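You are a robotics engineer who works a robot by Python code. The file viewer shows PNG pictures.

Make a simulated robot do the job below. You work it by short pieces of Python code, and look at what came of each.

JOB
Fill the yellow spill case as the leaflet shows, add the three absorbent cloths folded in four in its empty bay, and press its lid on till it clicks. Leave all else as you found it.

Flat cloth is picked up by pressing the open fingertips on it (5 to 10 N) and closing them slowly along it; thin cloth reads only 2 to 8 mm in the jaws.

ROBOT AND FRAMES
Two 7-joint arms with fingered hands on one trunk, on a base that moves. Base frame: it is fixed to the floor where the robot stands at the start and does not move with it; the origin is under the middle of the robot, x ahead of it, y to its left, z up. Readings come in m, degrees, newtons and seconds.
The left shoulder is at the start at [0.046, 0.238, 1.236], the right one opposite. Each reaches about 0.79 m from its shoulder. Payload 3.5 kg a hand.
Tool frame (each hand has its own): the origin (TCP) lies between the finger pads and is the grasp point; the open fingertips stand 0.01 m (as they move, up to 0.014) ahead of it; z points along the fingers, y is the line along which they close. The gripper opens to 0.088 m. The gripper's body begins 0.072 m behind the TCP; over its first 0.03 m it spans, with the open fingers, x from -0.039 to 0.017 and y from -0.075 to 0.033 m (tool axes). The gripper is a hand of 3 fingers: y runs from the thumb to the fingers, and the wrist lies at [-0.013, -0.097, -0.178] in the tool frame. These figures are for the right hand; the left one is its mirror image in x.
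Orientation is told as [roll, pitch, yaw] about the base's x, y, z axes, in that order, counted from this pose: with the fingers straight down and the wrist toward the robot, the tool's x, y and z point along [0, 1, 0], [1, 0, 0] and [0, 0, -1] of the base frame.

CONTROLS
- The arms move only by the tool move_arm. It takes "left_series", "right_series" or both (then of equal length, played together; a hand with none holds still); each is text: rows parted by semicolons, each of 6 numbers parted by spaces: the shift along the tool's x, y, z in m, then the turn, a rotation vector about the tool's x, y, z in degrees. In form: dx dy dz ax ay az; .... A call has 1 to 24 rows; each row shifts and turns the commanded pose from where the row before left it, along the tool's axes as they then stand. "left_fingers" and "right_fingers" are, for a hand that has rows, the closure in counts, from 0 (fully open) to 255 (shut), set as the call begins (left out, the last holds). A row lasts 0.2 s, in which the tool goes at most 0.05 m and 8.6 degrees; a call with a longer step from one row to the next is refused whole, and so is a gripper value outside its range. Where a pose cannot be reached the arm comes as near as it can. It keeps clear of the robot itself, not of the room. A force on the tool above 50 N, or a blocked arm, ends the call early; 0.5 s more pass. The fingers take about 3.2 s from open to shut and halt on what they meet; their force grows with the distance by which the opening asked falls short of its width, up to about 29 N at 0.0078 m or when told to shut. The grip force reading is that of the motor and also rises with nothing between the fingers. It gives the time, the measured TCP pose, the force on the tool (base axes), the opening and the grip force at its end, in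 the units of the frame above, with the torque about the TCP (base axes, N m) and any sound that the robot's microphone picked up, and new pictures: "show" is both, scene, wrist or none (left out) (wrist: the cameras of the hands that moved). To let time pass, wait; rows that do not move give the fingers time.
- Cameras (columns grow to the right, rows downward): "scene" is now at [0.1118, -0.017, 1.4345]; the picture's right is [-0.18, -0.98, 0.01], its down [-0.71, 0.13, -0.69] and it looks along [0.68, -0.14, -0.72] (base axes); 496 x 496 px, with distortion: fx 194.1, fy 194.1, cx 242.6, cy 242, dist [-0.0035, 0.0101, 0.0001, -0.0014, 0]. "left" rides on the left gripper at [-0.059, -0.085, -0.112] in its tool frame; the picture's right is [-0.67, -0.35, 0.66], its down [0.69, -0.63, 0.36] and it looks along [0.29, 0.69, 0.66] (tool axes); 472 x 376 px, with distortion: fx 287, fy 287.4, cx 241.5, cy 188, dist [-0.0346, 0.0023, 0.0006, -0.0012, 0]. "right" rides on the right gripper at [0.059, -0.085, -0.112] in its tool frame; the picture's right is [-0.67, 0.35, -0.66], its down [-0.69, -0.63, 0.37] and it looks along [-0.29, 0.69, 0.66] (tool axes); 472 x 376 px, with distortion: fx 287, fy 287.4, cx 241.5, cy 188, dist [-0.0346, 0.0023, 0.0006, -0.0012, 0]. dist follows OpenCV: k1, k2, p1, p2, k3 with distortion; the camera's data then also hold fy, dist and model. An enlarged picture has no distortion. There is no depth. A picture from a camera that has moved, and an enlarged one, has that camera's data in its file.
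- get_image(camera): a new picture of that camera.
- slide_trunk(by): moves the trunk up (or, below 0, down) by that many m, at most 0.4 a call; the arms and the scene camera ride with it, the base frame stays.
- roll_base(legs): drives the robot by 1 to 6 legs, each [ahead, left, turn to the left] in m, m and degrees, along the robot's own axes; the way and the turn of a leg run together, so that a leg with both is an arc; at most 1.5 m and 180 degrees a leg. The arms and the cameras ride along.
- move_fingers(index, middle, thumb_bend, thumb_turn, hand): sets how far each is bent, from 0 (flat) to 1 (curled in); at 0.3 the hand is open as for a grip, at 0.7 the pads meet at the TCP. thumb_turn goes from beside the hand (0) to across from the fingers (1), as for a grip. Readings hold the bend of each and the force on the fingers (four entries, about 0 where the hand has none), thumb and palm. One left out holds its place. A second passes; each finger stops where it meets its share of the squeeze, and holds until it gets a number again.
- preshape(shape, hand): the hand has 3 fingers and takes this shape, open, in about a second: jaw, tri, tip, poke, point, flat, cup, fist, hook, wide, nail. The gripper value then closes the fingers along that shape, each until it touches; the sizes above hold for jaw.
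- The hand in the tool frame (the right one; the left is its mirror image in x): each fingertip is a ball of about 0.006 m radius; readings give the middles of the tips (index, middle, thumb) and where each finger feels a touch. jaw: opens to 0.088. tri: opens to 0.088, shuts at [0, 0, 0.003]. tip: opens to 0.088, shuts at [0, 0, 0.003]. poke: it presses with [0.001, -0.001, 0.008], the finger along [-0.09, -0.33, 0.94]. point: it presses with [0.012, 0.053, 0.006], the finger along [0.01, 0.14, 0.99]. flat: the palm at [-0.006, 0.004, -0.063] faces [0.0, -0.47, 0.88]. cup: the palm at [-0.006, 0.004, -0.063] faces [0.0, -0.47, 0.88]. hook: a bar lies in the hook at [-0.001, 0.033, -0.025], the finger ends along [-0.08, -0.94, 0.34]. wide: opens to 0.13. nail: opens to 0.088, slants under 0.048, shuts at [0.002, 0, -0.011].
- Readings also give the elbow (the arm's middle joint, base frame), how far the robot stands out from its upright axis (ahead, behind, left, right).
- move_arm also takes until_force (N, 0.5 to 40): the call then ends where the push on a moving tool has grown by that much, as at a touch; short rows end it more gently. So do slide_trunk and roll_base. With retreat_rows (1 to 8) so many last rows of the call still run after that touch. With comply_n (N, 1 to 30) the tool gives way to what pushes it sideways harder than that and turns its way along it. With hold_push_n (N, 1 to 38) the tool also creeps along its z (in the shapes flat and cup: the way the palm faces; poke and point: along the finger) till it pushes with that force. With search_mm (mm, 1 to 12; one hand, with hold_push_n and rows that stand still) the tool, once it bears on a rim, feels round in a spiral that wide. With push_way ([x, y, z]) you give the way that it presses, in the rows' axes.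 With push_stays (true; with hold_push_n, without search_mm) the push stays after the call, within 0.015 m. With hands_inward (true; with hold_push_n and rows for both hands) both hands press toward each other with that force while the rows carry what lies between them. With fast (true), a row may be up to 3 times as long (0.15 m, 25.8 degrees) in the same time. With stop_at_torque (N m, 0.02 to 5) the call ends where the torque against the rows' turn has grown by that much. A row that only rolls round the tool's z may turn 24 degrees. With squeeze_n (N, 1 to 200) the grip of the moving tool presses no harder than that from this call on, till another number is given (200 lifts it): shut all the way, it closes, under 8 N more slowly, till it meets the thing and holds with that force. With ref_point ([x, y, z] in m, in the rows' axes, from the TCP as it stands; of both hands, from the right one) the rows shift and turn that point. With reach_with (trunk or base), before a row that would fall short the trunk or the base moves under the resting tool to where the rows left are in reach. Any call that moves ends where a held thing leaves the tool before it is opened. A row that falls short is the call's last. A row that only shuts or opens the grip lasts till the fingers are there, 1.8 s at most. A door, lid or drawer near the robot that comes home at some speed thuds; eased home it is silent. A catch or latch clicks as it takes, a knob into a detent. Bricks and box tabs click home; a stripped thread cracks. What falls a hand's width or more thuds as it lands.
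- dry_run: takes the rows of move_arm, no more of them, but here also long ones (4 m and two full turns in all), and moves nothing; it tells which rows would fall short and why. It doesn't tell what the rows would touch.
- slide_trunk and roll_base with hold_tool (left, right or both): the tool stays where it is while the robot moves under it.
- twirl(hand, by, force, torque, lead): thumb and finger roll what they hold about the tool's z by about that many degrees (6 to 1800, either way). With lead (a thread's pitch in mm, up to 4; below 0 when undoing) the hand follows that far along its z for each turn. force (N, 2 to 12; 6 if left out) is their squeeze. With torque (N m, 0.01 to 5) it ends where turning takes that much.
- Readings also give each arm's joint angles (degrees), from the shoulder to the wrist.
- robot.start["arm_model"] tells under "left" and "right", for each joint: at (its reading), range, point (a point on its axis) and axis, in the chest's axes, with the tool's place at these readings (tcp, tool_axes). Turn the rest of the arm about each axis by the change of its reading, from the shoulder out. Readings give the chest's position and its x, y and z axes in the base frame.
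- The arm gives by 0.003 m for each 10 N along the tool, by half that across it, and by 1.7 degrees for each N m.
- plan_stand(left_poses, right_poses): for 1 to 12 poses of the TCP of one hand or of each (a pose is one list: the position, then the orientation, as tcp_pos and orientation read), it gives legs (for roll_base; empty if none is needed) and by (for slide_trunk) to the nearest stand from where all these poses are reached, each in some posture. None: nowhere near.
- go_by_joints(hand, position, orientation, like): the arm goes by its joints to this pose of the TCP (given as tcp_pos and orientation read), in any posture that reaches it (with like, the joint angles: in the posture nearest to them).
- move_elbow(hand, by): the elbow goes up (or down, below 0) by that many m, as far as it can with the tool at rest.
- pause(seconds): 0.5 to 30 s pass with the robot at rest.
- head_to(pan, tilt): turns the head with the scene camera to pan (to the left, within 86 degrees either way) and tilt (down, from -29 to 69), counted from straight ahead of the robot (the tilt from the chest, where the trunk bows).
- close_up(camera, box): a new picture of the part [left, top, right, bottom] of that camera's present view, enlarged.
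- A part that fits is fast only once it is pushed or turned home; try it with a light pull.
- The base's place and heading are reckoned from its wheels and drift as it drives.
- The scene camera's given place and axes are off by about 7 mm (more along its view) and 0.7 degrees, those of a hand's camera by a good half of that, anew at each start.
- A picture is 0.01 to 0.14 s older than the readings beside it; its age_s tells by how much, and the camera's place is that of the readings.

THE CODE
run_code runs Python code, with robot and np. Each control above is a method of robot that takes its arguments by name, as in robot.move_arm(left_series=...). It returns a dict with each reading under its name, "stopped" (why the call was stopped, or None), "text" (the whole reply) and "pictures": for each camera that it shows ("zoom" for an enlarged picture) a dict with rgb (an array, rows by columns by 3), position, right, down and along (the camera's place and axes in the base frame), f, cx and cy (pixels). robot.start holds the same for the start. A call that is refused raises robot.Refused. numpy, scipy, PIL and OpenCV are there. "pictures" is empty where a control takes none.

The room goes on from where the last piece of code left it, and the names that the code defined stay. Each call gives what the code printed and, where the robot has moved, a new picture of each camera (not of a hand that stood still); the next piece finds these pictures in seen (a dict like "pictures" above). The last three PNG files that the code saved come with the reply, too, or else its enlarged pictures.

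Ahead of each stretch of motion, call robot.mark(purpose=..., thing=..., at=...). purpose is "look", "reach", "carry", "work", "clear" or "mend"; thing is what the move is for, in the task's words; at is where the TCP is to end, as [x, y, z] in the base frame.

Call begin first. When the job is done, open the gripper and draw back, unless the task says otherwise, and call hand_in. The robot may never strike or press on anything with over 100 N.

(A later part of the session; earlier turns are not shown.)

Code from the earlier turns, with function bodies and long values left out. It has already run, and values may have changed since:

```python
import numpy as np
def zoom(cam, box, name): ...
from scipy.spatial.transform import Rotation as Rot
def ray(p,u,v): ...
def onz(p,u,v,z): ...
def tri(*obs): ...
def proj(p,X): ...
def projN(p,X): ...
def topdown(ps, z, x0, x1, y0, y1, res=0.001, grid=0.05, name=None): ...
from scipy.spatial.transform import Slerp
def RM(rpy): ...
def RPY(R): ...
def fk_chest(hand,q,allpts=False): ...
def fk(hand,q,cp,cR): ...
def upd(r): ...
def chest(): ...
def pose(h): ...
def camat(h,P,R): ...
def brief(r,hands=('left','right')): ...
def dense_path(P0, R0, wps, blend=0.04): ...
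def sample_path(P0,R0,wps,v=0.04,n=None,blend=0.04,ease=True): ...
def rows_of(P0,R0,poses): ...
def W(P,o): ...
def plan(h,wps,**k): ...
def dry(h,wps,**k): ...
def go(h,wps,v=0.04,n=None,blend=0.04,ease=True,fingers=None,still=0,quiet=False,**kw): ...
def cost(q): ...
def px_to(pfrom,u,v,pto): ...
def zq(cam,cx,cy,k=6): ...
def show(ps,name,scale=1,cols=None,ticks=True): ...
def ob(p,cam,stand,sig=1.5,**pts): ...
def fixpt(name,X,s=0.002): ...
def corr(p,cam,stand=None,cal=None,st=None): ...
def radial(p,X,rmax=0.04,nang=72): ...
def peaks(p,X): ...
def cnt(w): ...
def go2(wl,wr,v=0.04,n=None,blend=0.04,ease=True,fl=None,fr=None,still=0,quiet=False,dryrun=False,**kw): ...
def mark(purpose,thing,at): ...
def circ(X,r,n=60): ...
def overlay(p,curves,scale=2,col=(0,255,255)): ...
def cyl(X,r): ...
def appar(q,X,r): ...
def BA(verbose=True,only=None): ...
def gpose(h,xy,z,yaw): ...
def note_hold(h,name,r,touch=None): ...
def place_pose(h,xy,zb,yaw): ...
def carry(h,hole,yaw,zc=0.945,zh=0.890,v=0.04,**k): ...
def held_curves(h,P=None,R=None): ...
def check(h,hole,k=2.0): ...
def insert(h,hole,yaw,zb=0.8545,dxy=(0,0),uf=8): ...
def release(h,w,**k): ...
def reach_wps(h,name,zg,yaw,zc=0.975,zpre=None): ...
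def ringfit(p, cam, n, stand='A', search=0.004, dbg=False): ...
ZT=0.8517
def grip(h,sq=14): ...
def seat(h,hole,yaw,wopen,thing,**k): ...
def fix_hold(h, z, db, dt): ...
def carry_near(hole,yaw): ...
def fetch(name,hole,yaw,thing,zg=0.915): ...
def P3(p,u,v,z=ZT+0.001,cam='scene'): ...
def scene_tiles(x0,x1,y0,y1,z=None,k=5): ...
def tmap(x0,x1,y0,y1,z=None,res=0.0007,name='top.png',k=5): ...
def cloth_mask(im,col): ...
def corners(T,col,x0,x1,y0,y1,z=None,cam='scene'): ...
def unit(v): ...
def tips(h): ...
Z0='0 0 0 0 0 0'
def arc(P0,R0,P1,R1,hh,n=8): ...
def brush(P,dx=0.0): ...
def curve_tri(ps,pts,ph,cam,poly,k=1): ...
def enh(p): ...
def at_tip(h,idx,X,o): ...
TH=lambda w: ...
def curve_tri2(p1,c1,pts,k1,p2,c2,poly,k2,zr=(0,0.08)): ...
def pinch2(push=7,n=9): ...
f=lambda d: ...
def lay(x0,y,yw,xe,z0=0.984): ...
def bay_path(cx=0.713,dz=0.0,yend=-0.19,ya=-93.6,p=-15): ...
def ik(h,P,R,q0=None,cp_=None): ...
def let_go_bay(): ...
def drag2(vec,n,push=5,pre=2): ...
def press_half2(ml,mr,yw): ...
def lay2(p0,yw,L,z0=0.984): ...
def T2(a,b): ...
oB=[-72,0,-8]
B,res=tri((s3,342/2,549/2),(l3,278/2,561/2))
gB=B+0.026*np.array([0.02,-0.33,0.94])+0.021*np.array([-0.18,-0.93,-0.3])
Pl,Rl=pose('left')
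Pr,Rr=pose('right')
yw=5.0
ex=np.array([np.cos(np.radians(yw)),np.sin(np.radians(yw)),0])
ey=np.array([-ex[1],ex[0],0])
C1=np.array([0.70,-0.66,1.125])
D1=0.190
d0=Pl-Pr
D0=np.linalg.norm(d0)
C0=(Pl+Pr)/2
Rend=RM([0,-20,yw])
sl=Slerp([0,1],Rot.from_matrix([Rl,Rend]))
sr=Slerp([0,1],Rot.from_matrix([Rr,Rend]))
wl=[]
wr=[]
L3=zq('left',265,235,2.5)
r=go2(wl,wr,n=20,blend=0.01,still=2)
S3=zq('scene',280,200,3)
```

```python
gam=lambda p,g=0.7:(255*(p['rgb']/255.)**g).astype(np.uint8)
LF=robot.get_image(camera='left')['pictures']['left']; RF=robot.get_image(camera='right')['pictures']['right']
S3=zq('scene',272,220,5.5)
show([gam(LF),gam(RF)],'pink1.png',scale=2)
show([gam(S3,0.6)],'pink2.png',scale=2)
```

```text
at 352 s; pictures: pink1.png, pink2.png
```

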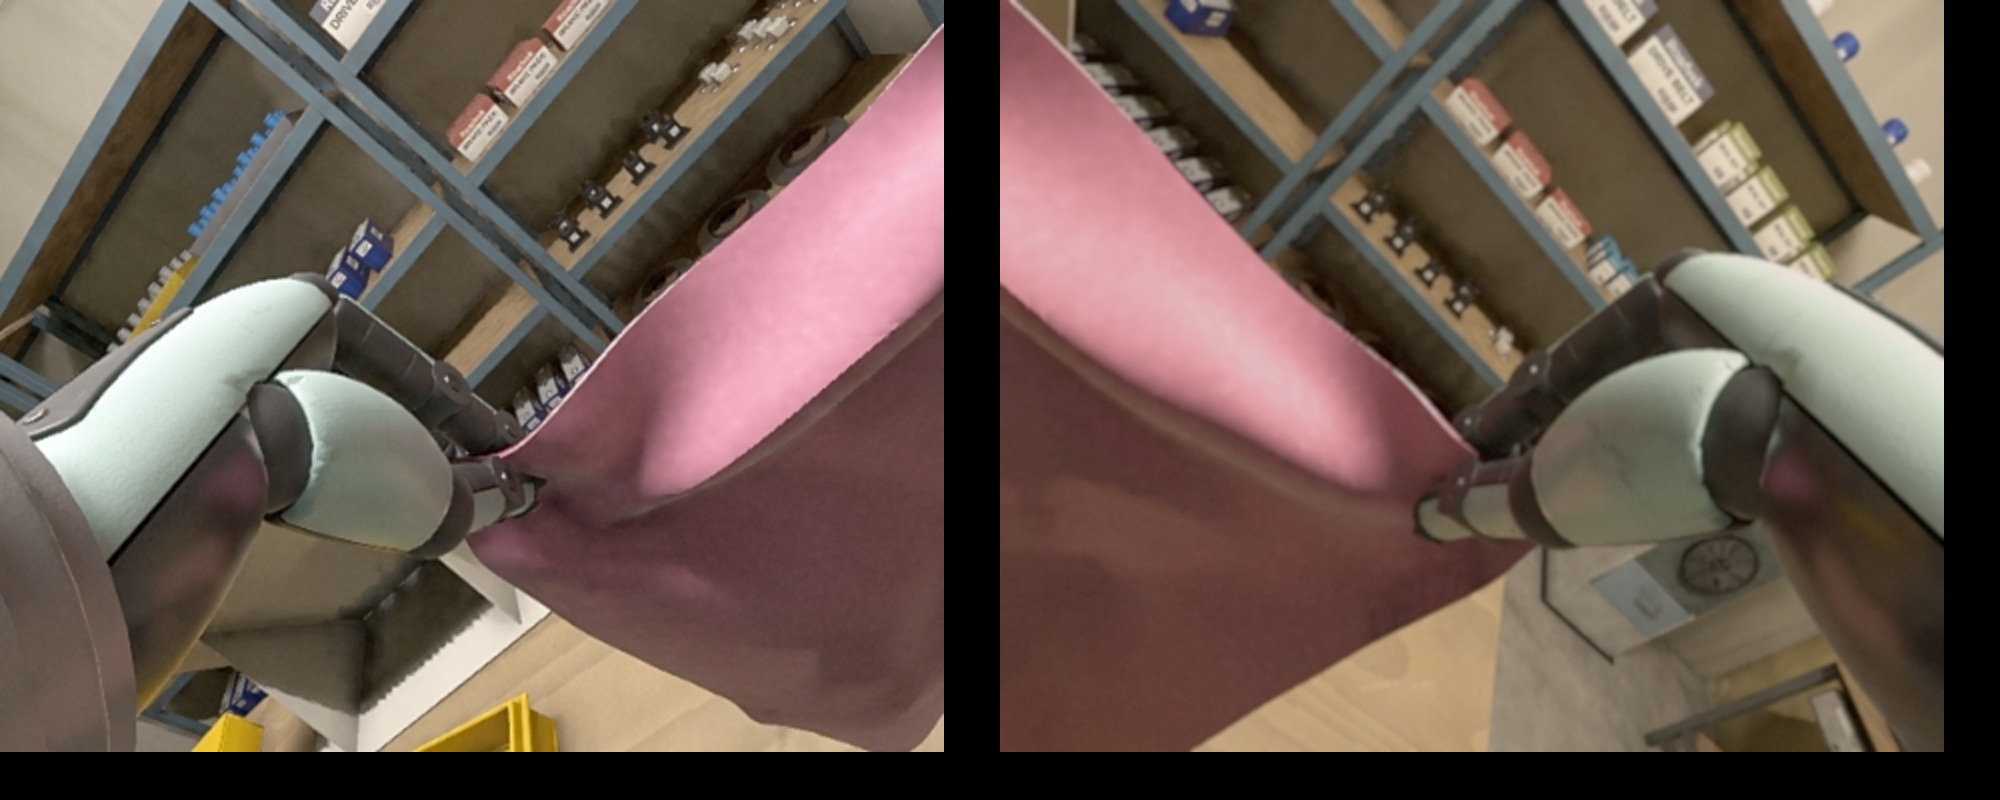

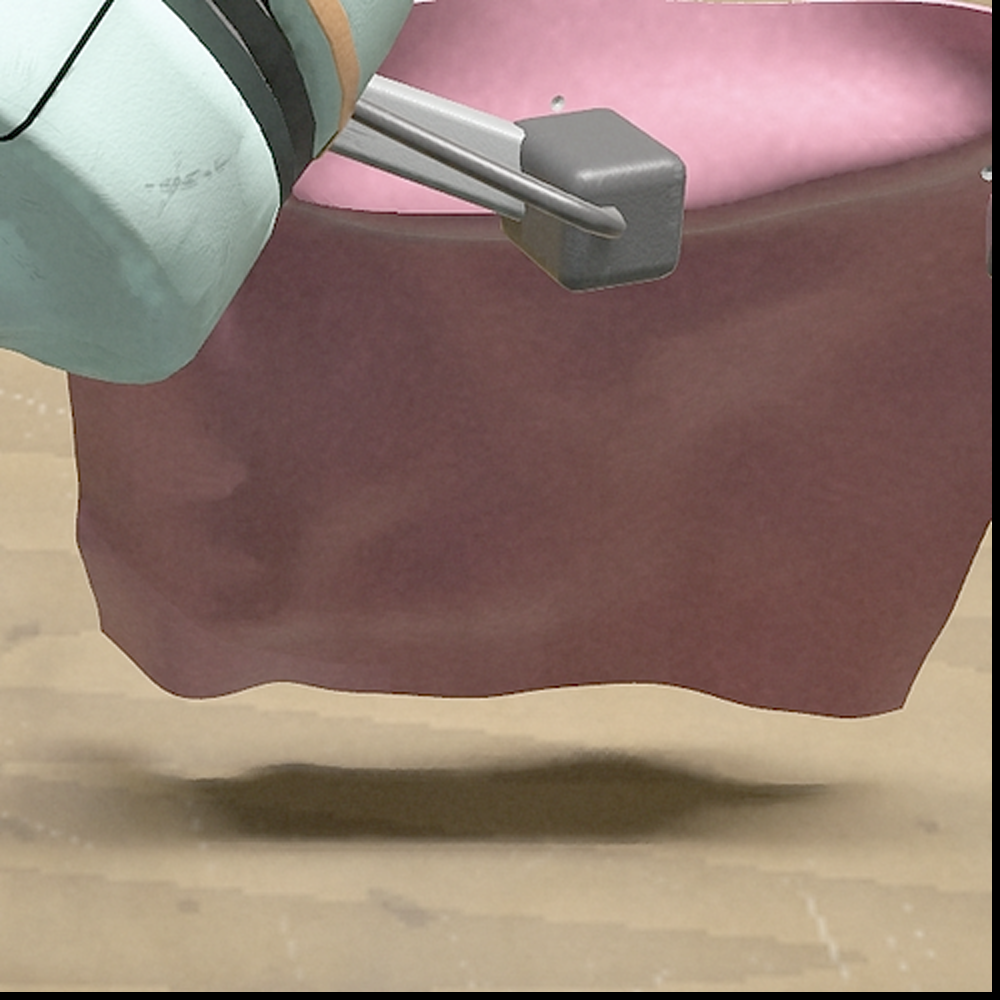

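```python
def toolplane(pic,cam,u,v,y0=0.0):
    P,R=pose(cam); o,d=ray(corr(pic,cam),u,v); o=R.T@(o-P); d=R.T@d; return o+d*(y0-o[1])/d[1]
for y0 in (-0.008,0,0.008):
    print(y0,'L',toolplane(LF,'left',468/2,540/2,y0),toolplane(LF,'left',500/2,457/2,y0),toolplane(LF,'left',560/2,400/2,y0),'R',toolplane(RF,'right',535/2,545/2,y0),toolplane(RF,'right',476/2,455/2,y0),toolplane(RF,'right',400/2,375/2,y0))
Et=curve_tri2(LF,'left',[(640,315),(700,260),(760,208),(820,152),(880,92),(940,28)],0.5,RF,'right',[(476,455),(400,375),(310,310),(250,250),(170,170),(90,85),(10,2)],0.5,zr=(0.22,0.32))
S4=zq('scene',300,182,4); show([gam(S4)],'pink2.png',scale=2)
```

```text
-0.008 L [ 0.0144 -0.008  -0.0073] [-0.0125 -0.008  -0.0227] [-0.0319 -0.008  -0.0224] R [-0.0192 -0.008  -0.0122] [ 0.0097 -0.008  -0.0209] [ 0.0331 -0.008  -0.0224]
0 L [0.022 0.    0.004] [-0.0076  0.     -0.0129] [-0.029   0.     -0.0126] R [-0.0274  0.     -0.0016] [ 0.0047  0.     -0.0113] [ 0.0307  0.     -0.0129]
0.008 L [0.0296 0.008  0.0154] [-0.0028  0.008  -0.0031] [-0.0261  0.008  -0.0028] R [-0.0356  0.008   0.009 ] [-0.0003  0.008  -0.0017] [ 0.0284  0.008  -0.0035]
   [ 0.8049 -0.6089  1.0717] 6.1
   [ 0.8059 -0.6431  1.0717] 5.6
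   [ 0.8049 -0.6738  1.0717] 3.8
   [ 0.8063 -0.7035  1.0717] 1.3
   [ 0.7717 -0.7173  1.0939] 0.1
   [ 0.7457 -0.7263  1.1113] 0.1
at 352 s; pictures: pink2.png
```

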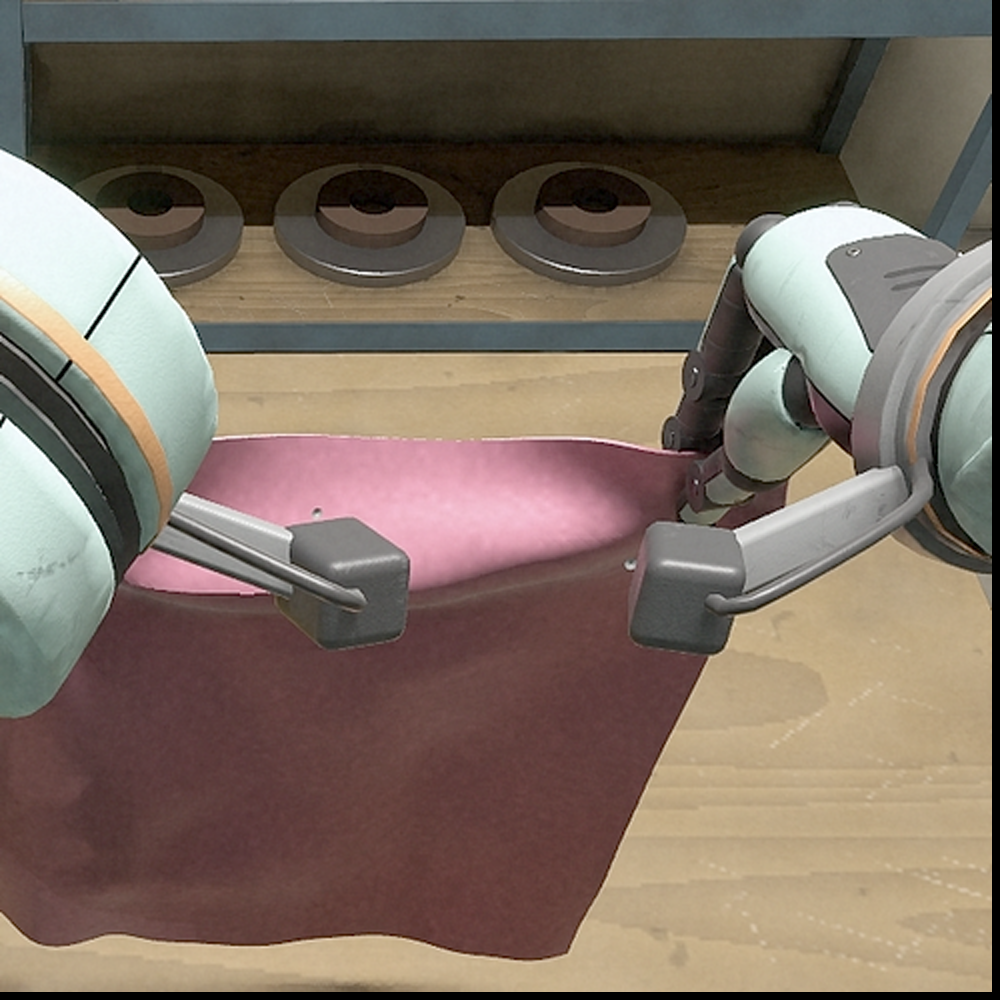

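```python
DW=0.203
def pair(x,z,p,yc=-0.66,x0=0.70,D=None):
    D=DW if D is None else D
    C=np.array([x0,yc,0])+ex*(x-x0)/ex[0]; C[2]=z
    return W(C+ey*D/2,[0,p,yw]),W(C-ey*D/2,[0,p,yw])
def pairs(lst,**k):
    ps=[pair(*a,**k) for a in lst]; return [p[0] for p in ps],[p[1] for p in ps]
for first in [(0.655,1.10,-8),(0.665,1.10,-10),(0.675,1.10,-12)]:
    wl,wr=pairs([first,(0.72,1.07,-10),(0.79,1.01,-14),(0.865,0.955,-18),(0.80,0.962,-25),(0.75,0.94,-33),(0.71,0.905,-41),(0.685,0.876,-45)])
    go2(wl,wr,n=24,blend=0.015,dryrun=True)
print(robot.start['arm_model']['left'])
```

```text
24 every row is in reach
left fingertips at the last pose, as now bent (base frame): [[0.681, -0.566, 0.875], [0.679, -0.55, 0.874], [0.677, -0.56, 0.875]]
right fingertips at the last pose, as now bent (base frame): [[0.698, -0.755, 0.874], [0.701, -0.771, 0.873], [0.691, -0.761, 0.867]]
24 every row is in reach
left fingertips at the last pose, as now bent (base frame): [[0.681, -0.566, 0.875], [0.679, -0.55, 0.874], [0.677, -0.56, 0.875]]
right fingertips at the last pose, as now bent (base frame): [[0.698, -0.755, 0.874], [0.701, -0.771, 0.873], [0.691, -0.761, 0.867]]
24 every row is in reach
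left fingertips at the last pose, as now bent (base frame): [[0.681, -0.566, 0.875], [0.679, -0.55, 0.874], [0.677, -0.56, 0.875]]
right fingertips at the last pose, as now bent (base frame): [[0.698, -0.755, 0.874], [0.702, -0.771, 0.873], [0.692, -0.761, 0.867]]
{'at': [58.17, 30.08, -30.91, 110.14, 85.23, -138.57, 106.05], 'range': [[-66.0, 170.0], [-23.0, 147.0], [-147.0, 147.0], [2.0, 144.0], [-164.0, 164.0], [-164.0, 164.0], [-172.0, 172.0]], 'point': [[0.0372, 0.1735, 0.001], [0.0541, 0.2381, 0.01], [0.129, 0.2711, -0.0283], [0.3196, 0.3284, -0.1033], [0.3686, 0.2621, -0.0543], [0.4132, 0.1143, 0.0639], [0.449, 0.1143, 0.0221]], 'axis': [[0.0006, -0.9555, -0.2952], [0.5256, -0.2508, 0.8129], [-0.8292, -0.3649, 0.4235], [-0.1067, -0.6404, -0.7606], [-0.2296, 0.7601, -0.6079], [-0.9574, 0.2393, -0.1619], [-0.6509, 0.0, 0.7592]], 'slides': [False, False, False, False, False, False, False], 'tcp': [0.5211, 0.1016, -0.1075], 'tool_axes': [[-0.0001, 1.0, -0.0001], [0.998, 0.0001, 0.0629], [0.0629, -0.0001, -0.998]]}
at 352 s; pictures: scene
```

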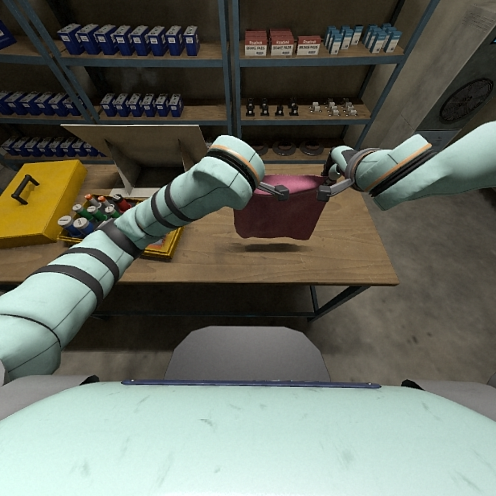

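```python
wl,wr=pairs([(0.655,1.117,-10),(0.678,1.096,-10),(0.725,1.064,-11),(0.79,1.01,-14),(0.865,0.955,-18)])
mark('work','pink cloth',wl[-1][0])
r=go2(wl,wr,v=0.02,blend=0.012,still=1)
T=tmap(0.60,0.92,-0.86,-0.46,z=ZT+0.001,res=0.0004)
```

```text
t=356.4 stop=None
 left P=[0.8567, -0.5445, 0.9557] O=[-0.1, -18.0, 5.2] F=[-1.0, -2.0, 0.2] T=[-0.1, 0.03, -0.14] open=0.0 grip=29.0 ff=[0.0, 0.0, 0.0, 0.0, 0.0, 0.0] q=[65.2, 22.3, -62.8, 77.3, 34.8, -80.1, 97.1]
 right P=[0.8742, -0.7457, 0.955] O=[0.5, -17.8, 4.6] F=[-1.6, 1.8, 0.1] T=[-0.08, -0.3, 0.11] open=0.0 grip=28.6 ff=[0.0, 0.1, 0.1, 0.0, 0.0, 0.0] q=[90.2, 50.2, -110.2, 91.3, 36.0, -51.5, 122.7]
 base=[0.237, -0.6147, 4.8] chest=[0.2286, -0.6167, 1.2304]
 extra={"left joints allow a turn about the tool's z of": [50.0, -70.0], "right joints allow a turn about the tool's z of": [70.0, -120.0]}
at 356 s; pictures: scene, right, left, top.png
```

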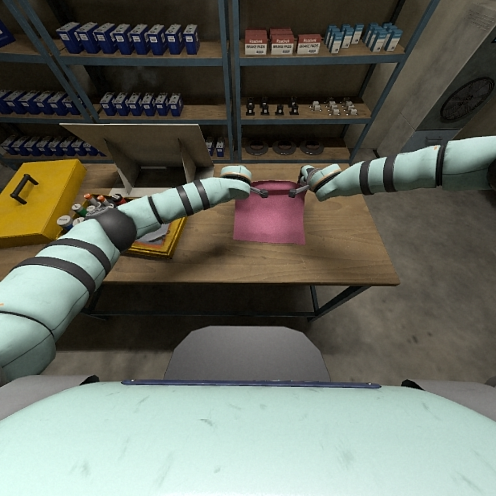

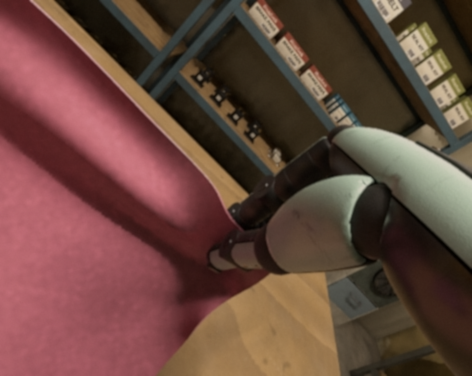

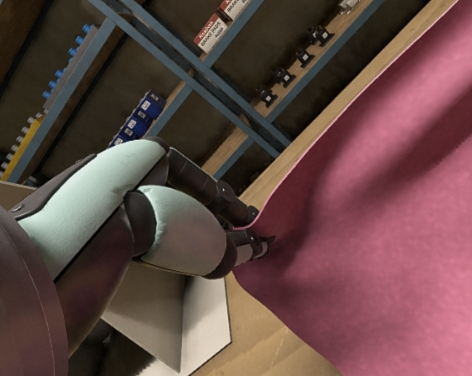

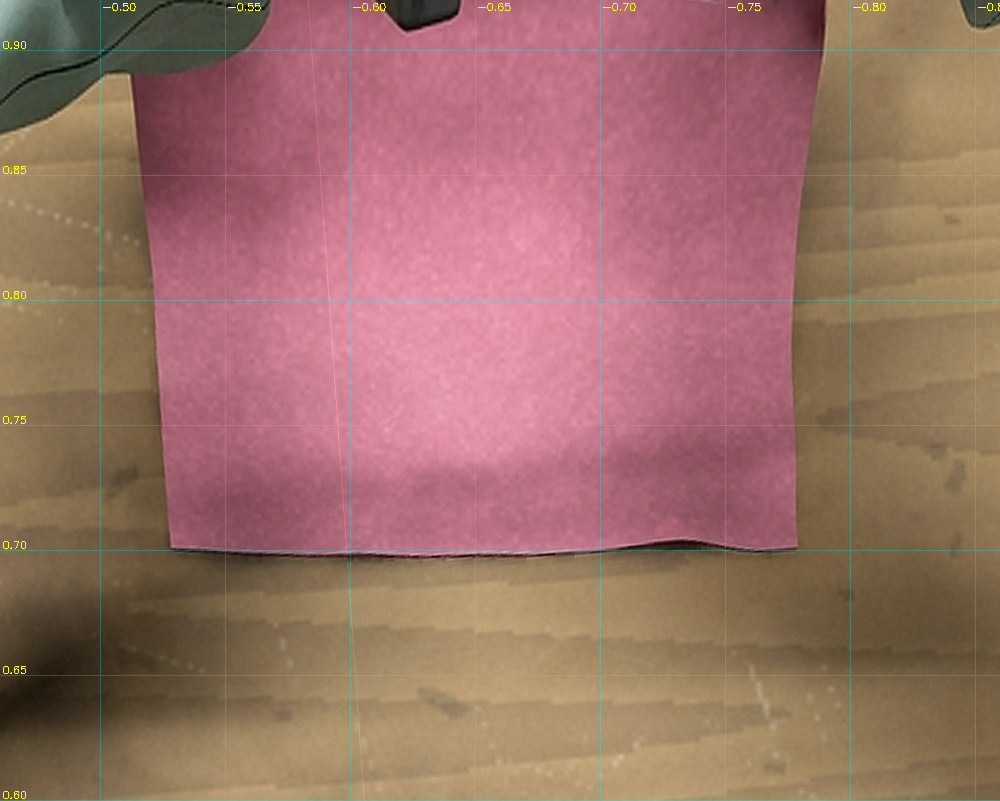

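```python
show([gam(zq('scene',246,228,12),0.8),gam(zq('scene',292,230,12),0.8)],'pink1.png',scale=2)
LF=robot.get_image(camera='left')['pictures']['left']; RF=robot.get_image(camera='right')['pictures']['right']
show([gam(zq('left',270,240,2.5)),gam(zq('right',215,240,2.5))],'pink2.png',scale=2)
```

```text
at 356 s; pictures: pink1.png, pink2.png
```

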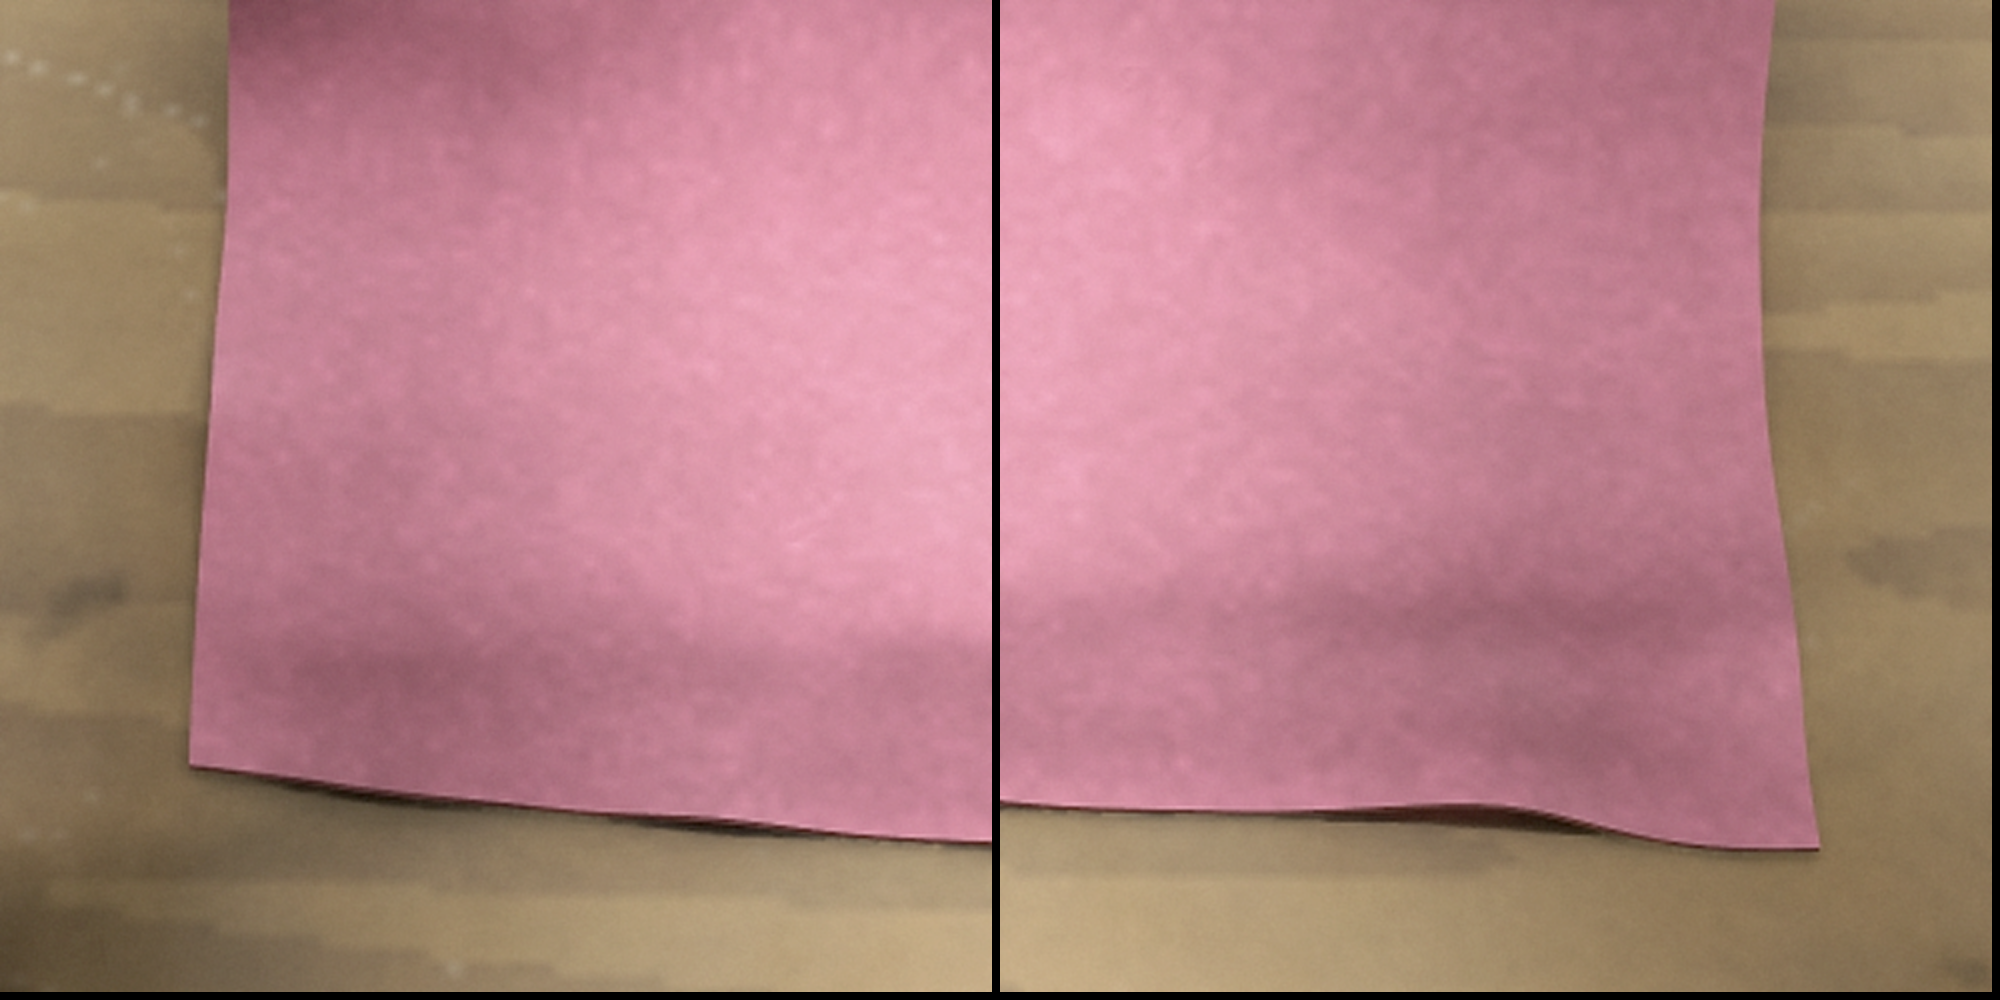

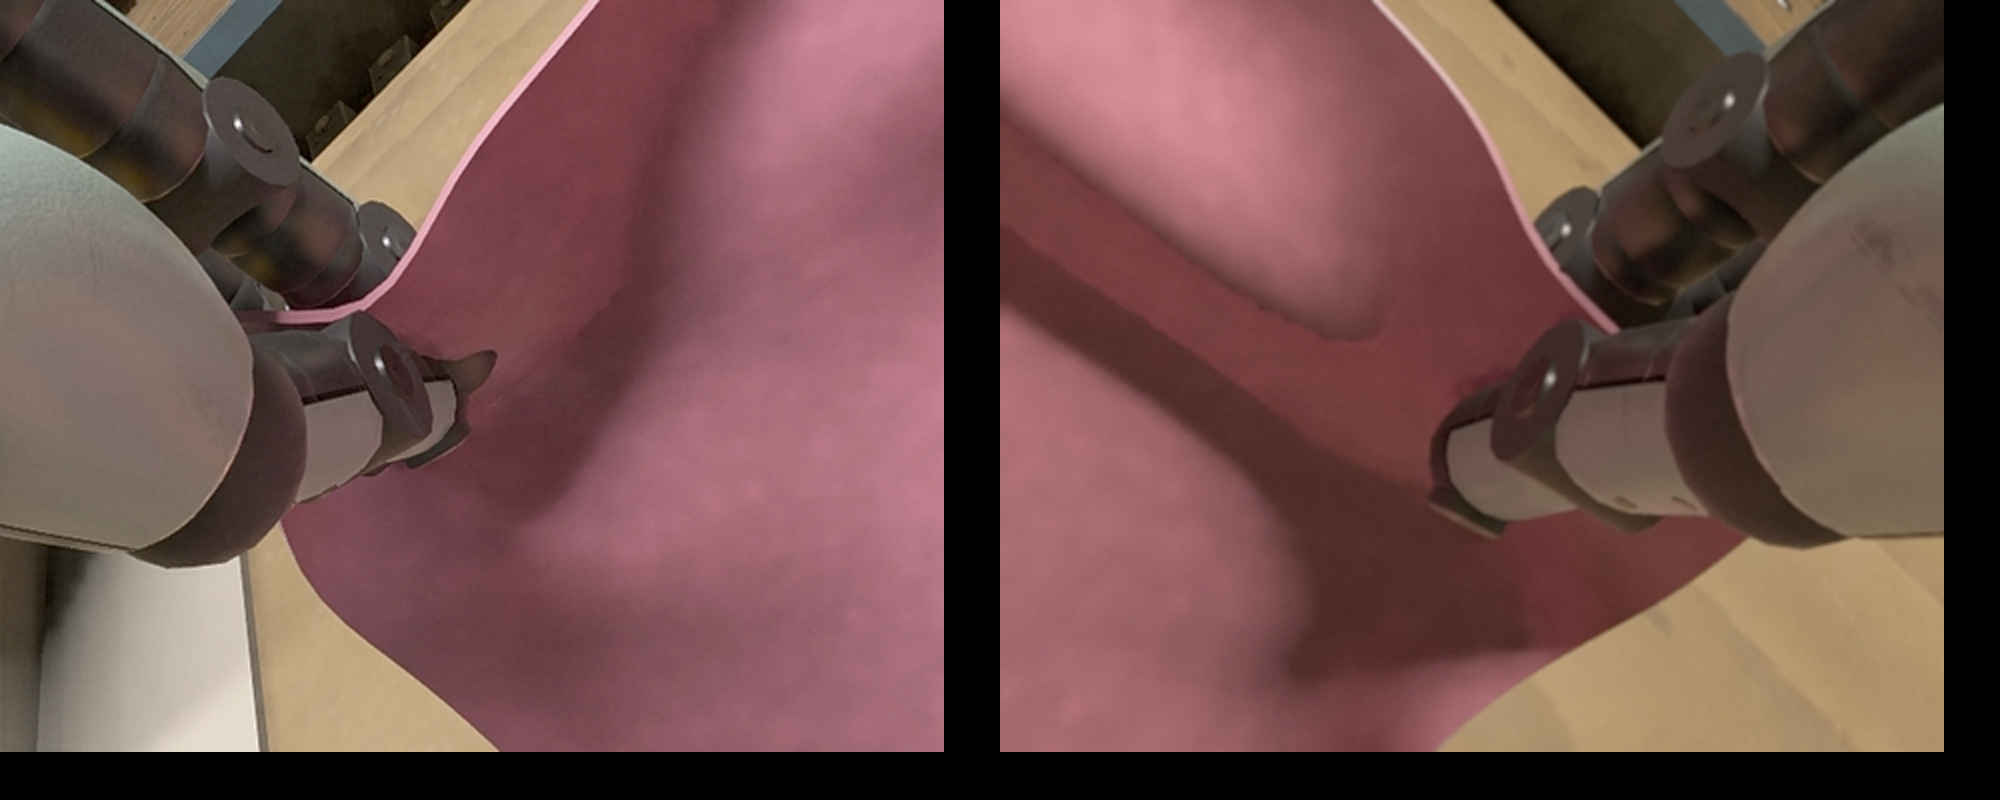

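```python
Pl,_=pose('left');Pr,_=pose('right')
El=np.array([0.7225,-0.5515]); Er=np.array([0.7205,-0.7515])
wl=[];wr=[]
for s,z,p in [(0.28,0.955,-25),(0.60,0.940,-33),(0.84,0.908,-41),(1.0,ZT+0.024,-45)]:
    y_=5+(0.5-5)*s
    wl.append(W([*(Pl[:2]+(El-Pl[:2])*s),z],[0,p,y_])); wr.append(W([*(Pr[:2]+(Er-Pr[:2])*s),z],[0,p,y_]))
go2(wl,wr,v=0.018,blend=0.015,dryrun=True)
mark('work','pink cloth',wl[-1][0])
r=go2(wl,wr,v=0.018,blend=0.015,still=1)
T=tmap(0.62,0.90,-0.84,-0.47,z=ZT+0.002,res=0.0004)
```

```text
13 every row is in reach
left fingertips at the last pose, as now bent (base frame): [[0.726, -0.557, 0.875], [0.726, -0.541, 0.873], [0.722, -0.551, 0.874]]
right fingertips at the last pose, as now bent (base frame): [[0.725, -0.747, 0.873], [0.728, -0.763, 0.872], [0.718, -0.753, 0.866]]
t=359.4 stop=None
 left P=[0.7221, -0.5503, 0.8752] O=[0.6, -45.1, -0.1] F=[-0.8, -3.5, -0.4] T=[0.26, 0.06, 0.07] open=0.0 grip=29.3 ff=[0.1, 0.0, 0.1, 0.1, 0.0, 0.0] q=[42.3, 25.8, -80.0, 96.2, -15.8, -90.4, 127.3]
 right P=[0.7203, -0.7521, 0.8743] O=[0.0, -45.0, 0.6] F=[-3.0, 2.1, -0.7] T=[0.03, -0.39, 0.01] open=0.0 grip=29.2 ff=[0.0, 0.1, 0.0, 0.1, 0.0, 0.1] q=[49.2, 47.8, -95.9, 109.8, -4.4, -105.6, 151.8]
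 base=[0.237, -0.6147, 4.8] chest=[0.2268, -0.6169, 1.2307]
 extra={"left joints allow a turn about the tool's z of": [180.0, -70.0], "right joints allow a turn about the tool's z of": [100.0, -140.0]}
at 359 s; pictures: scene, right, left, top.png
```

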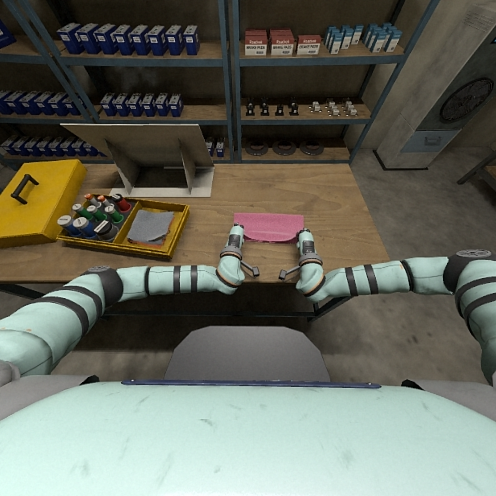

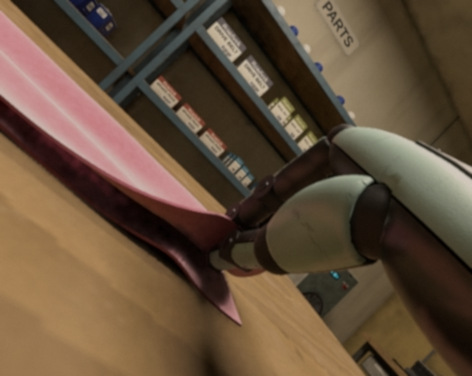

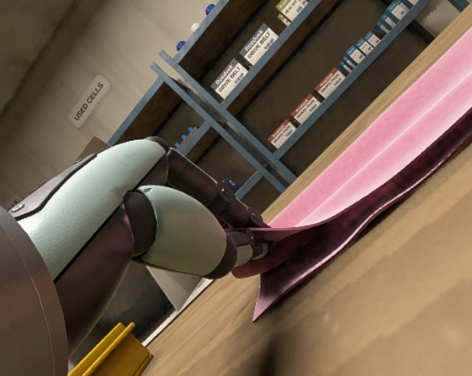

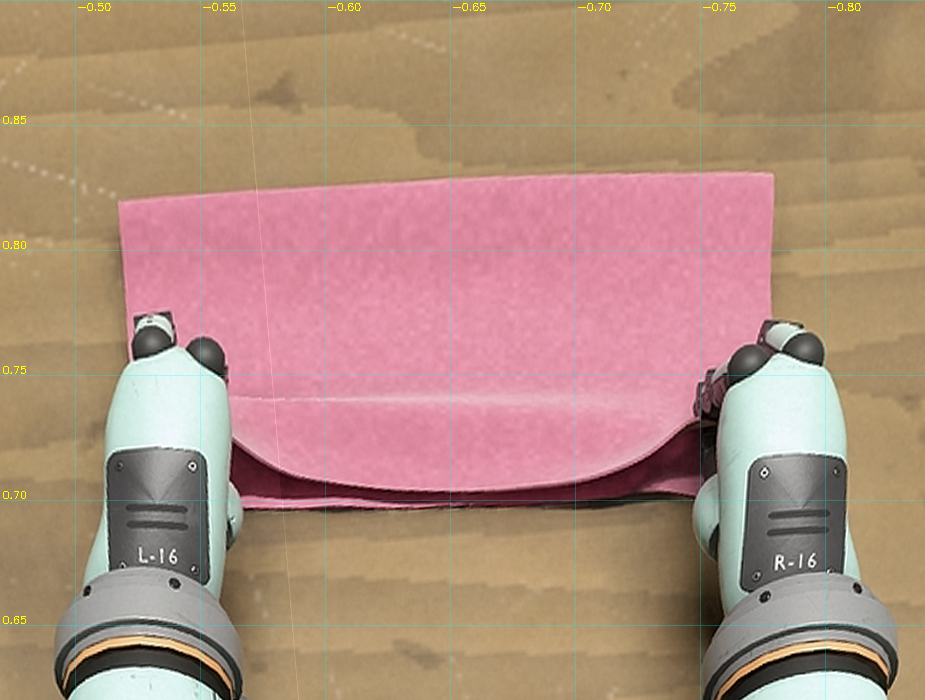

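```python
Pl,Rl=pose('left');Pr,Rr=pose('right')
mark('clear','pink cloth',Pl+[-0.045,0,0.03])
r=go2([(Pl+[0.002,0,0.006],Rl)],[(Pr+[-0.002,0,0.007],Rr)],n=4,ease=False,fl=cnt(0.02),fr=cnt(0.02),quiet=True)
r=go2([(Pl+[-0.025,0.004,0.010],Rl),(Pl+[-0.05,0.008,0.03],Rl)],[(Pr+[-0.027,-0.004,0.011],Rr),(Pr+[-0.05,-0.01,0.03],Rr)],v=0.02,blend=0.01,still=1)
T=tmap(0.62,0.90,-0.84,-0.47,z=ZT+0.003,res=0.0004)
```

```text
t=362.9 stop=None
 left P=[0.6723, -0.5428, 0.9049] O=[0.6, -45.1, 0.0] F=[-0.7, -1.1, -0.1] T=[0.18, 0.01, -0.1] open=0.0217 grip=0.1 ff=[0.0, 0.0, 0.0, 0.0, 0.1, 0.0] q=[37.6, 29.7, -79.2, 110.2, -14.8, -98.7, 123.7]
 right P=[0.6701, -0.7612, 0.9041] O=[-0.1, -45.1, 0.7] F=[-2.4, -1.2, 0.5] T=[0.06, -0.25, -0.1] open=0.0223 grip=0.1 ff=[0.0, 0.1, 0.1, 0.1, 0.0, 0.0] q=[44.1, 52.4, -94.0, 122.6, -4.9, -113.8, 149.4]
 base=[0.237, -0.6147, 4.8] chest=[0.2262, -0.6169, 1.2321]
 extra={"left joints allow a turn about the tool's z of": [150.0, -70.0], "right joints allow a turn about the tool's z of": [100.0, -140.0]}
at 363 s; pictures: scene, right, left, top.png
```

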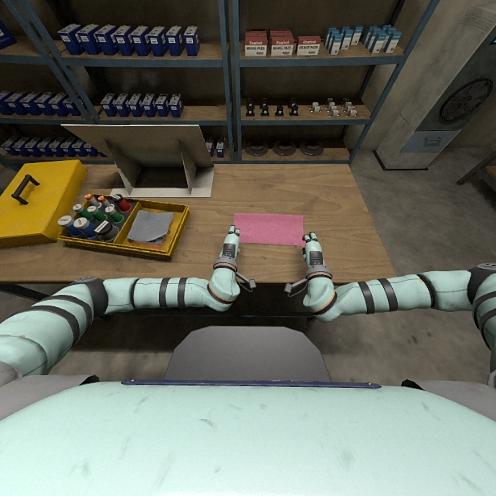

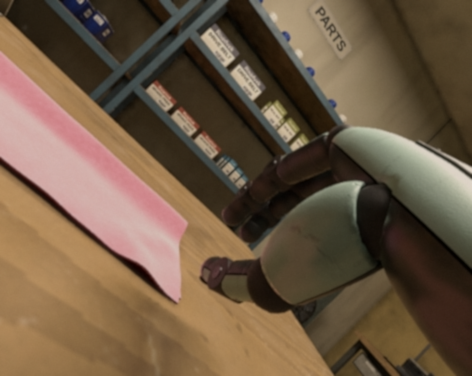

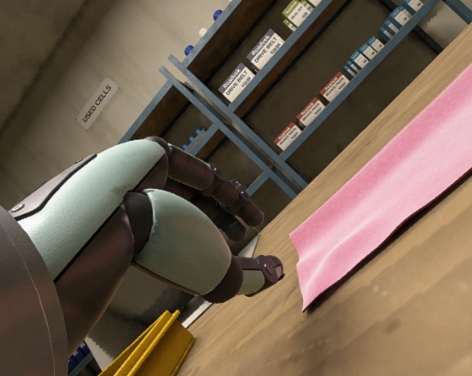

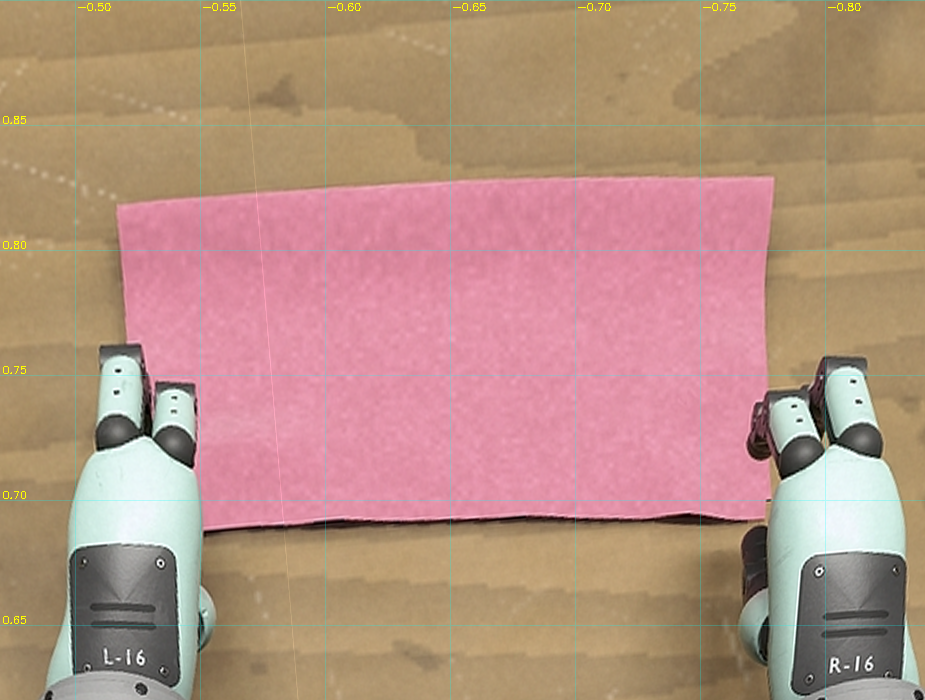

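```python
gc=np.array([0.757,-0.6505]); gy=-88.0
wl=[W([0.685,-0.56,0.94],[0,-32,-20]),W([0.74,-0.63,0.93],[0,-5,-74]),W([*gc,0.897],[0,0,gy]),W([*gc,0.876],[0,0,gy])]
wr=[W([0.655,-0.79,0.95],[0,-40,2]),W([0.65,-0.87,1.02],[0,-25,5])]
go2(wl,wr,v=0.04,blend=0.02,dryrun=True)
dry('left',wl[:-1]+[W([*gc,0.858],[0,0,gy]),W([*gc,1.0],[0,0,gy])])
```

```text
17 right hand would fall short: row 13, 14, 15, 17 (row 13: joint 4 at its end (1 is at the shoulder); short by 0.009 m and 1.0 degrees; another posture of the arm reaches the last pose; with reach_with the robot looks for a place from which the rows are in reach)
left fingertips at the last pose, as now bent (base frame): [[0.753, -0.667, 0.874], [0.767, -0.667, 0.874], [0.757, -0.633, 0.875]]
right fingertips at the last pose, as now bent (base frame): [[0.665, -0.864, 1.024], [0.666, -0.879, 1.024], [0.635, -0.872, 1.011]]
21 rows every row is in reach
left fingertips at the last pose, as now bent (base frame): [[0.753, -0.666, 0.998], [0.767, -0.667, 0.998], [0.757, -0.633, 0.999]]
at 363 s; pictures: scene
```

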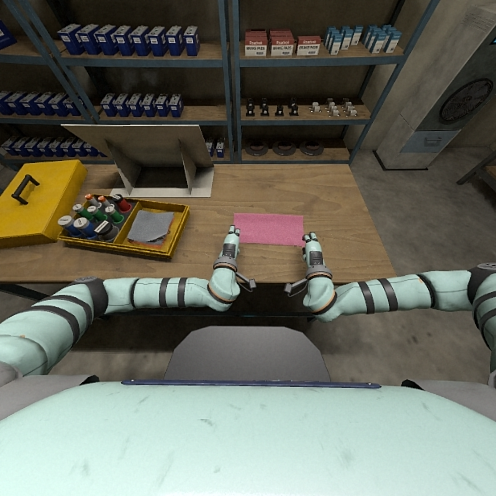

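```python
wr=[W([0.668,-0.81,0.945],[0,-40,2]),W([0.69,-0.97,1.0],[0,-25,-3])]
r=go2(wl,wr,v=0.04,blend=0.02,dryrun=True)
if 'every row' in r['text']:
    mark('reach','pink cloth',[*gc,0.862])
    r=go2(wl,wr,v=0.04,blend=0.02,fl=cnt(0.04),quiet=True)
    r=go('left',[W([*gc,0.866],[0,0,gy])],n=3,ease=False)
    mark('work','pink cloth',[*gc,0.861])
    r=upd(robot.move_arm(left_series=';'.join([Z0]*4),hold_push_n=9)); brief(r,('left',))
    r=upd(robot.move_arm(left_series=';'.join([Z0]*4),hold_push_n=9,left_fingers=cnt(0.02))); brief(r,('left',))
    show([zq('left',290,230,1.6),zq('scene',270,222,5)],'pinch.png',scale=2)
```

```text
17 every row is in reach
left fingertips at the last pose, as now bent (base frame): [[0.753, -0.667, 0.874], [0.767, -0.667, 0.874], [0.757, -0.633, 0.875]]
right fingertips at the last pose, as now bent (base frame): [[0.706, -0.967, 1.004], [0.705, -0.982, 1.004], [0.675, -0.97, 0.991]]
t=368.3 stop=None
 left P=[0.7569, -0.6502, 0.8661] O=[-0.1, 0.2, -87.9] F=[-0.9, 1.5, 0.4] T=[-0.13, 0.0, -0.05] open=0.0398 grip=0.2 ff=[0.0, 0.0, 0.1, 0.0, 0.0, 0.1] q=[94.1, 5.6, -131.4, 44.0, -3.4, 44.4, 78.7]
 base=[0.237, -0.6147, 4.8] chest=[0.2272, -0.6184, 1.2313]
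 extra={"left joints allow a turn about the tool's z of": [10.0, -60.0]}
t=369.4 stop=None
 left P=[0.7568, -0.6509, 0.8608] O=[-0.1, 0.0, -87.8] F=[-1.9, 1.5, 10.2] T=[-0.25, -0.03, -0.02] open=0.04 grip=0.1 ff=[0.0, 0.0, 0.0, 0.0, 0.1, 0.0] q=[92.7, 4.6, -131.5, 41.6, -3.8, 45.4, 78.1]
 base=[0.237, -0.6147, 4.8] chest=[0.2254, -0.6182, 1.2315]
 extra={'left_mean force': [-1.07, 1.01, 4.08], 'right_mean force': [-2.08, -1.43, 0.44], "left joints allow a turn about the tool's z of": [10.0, -60.0]}
t=371.5 stop=None
 left P=[0.7572, -0.6515, 0.8599] O=[-0.1, 0.1, -87.8] F=[-1.5, 0.8, 10.4] T=[-0.18, -0.03, 0.15] open=0.012 grip=1.3 ff=[0.0, 0.0, 0.1, 0.0, 0.1, 0.1] q=[92.5, 4.4, -131.6, 41.0, -3.9, 45.7, 78.2]
 base=[0.237, -0.6147, 4.8] chest=[0.2257, -0.6184, 1.2314]
 extra={'left_mean force': [-1.22, 0.44, 7.78], 'right_mean force': [-2.03, -1.44, 0.26], "left joints allow a turn about the tool's z of": [10.0, -60.0]}
at 372 s; pictures: scene, right, left, pinch.png
```

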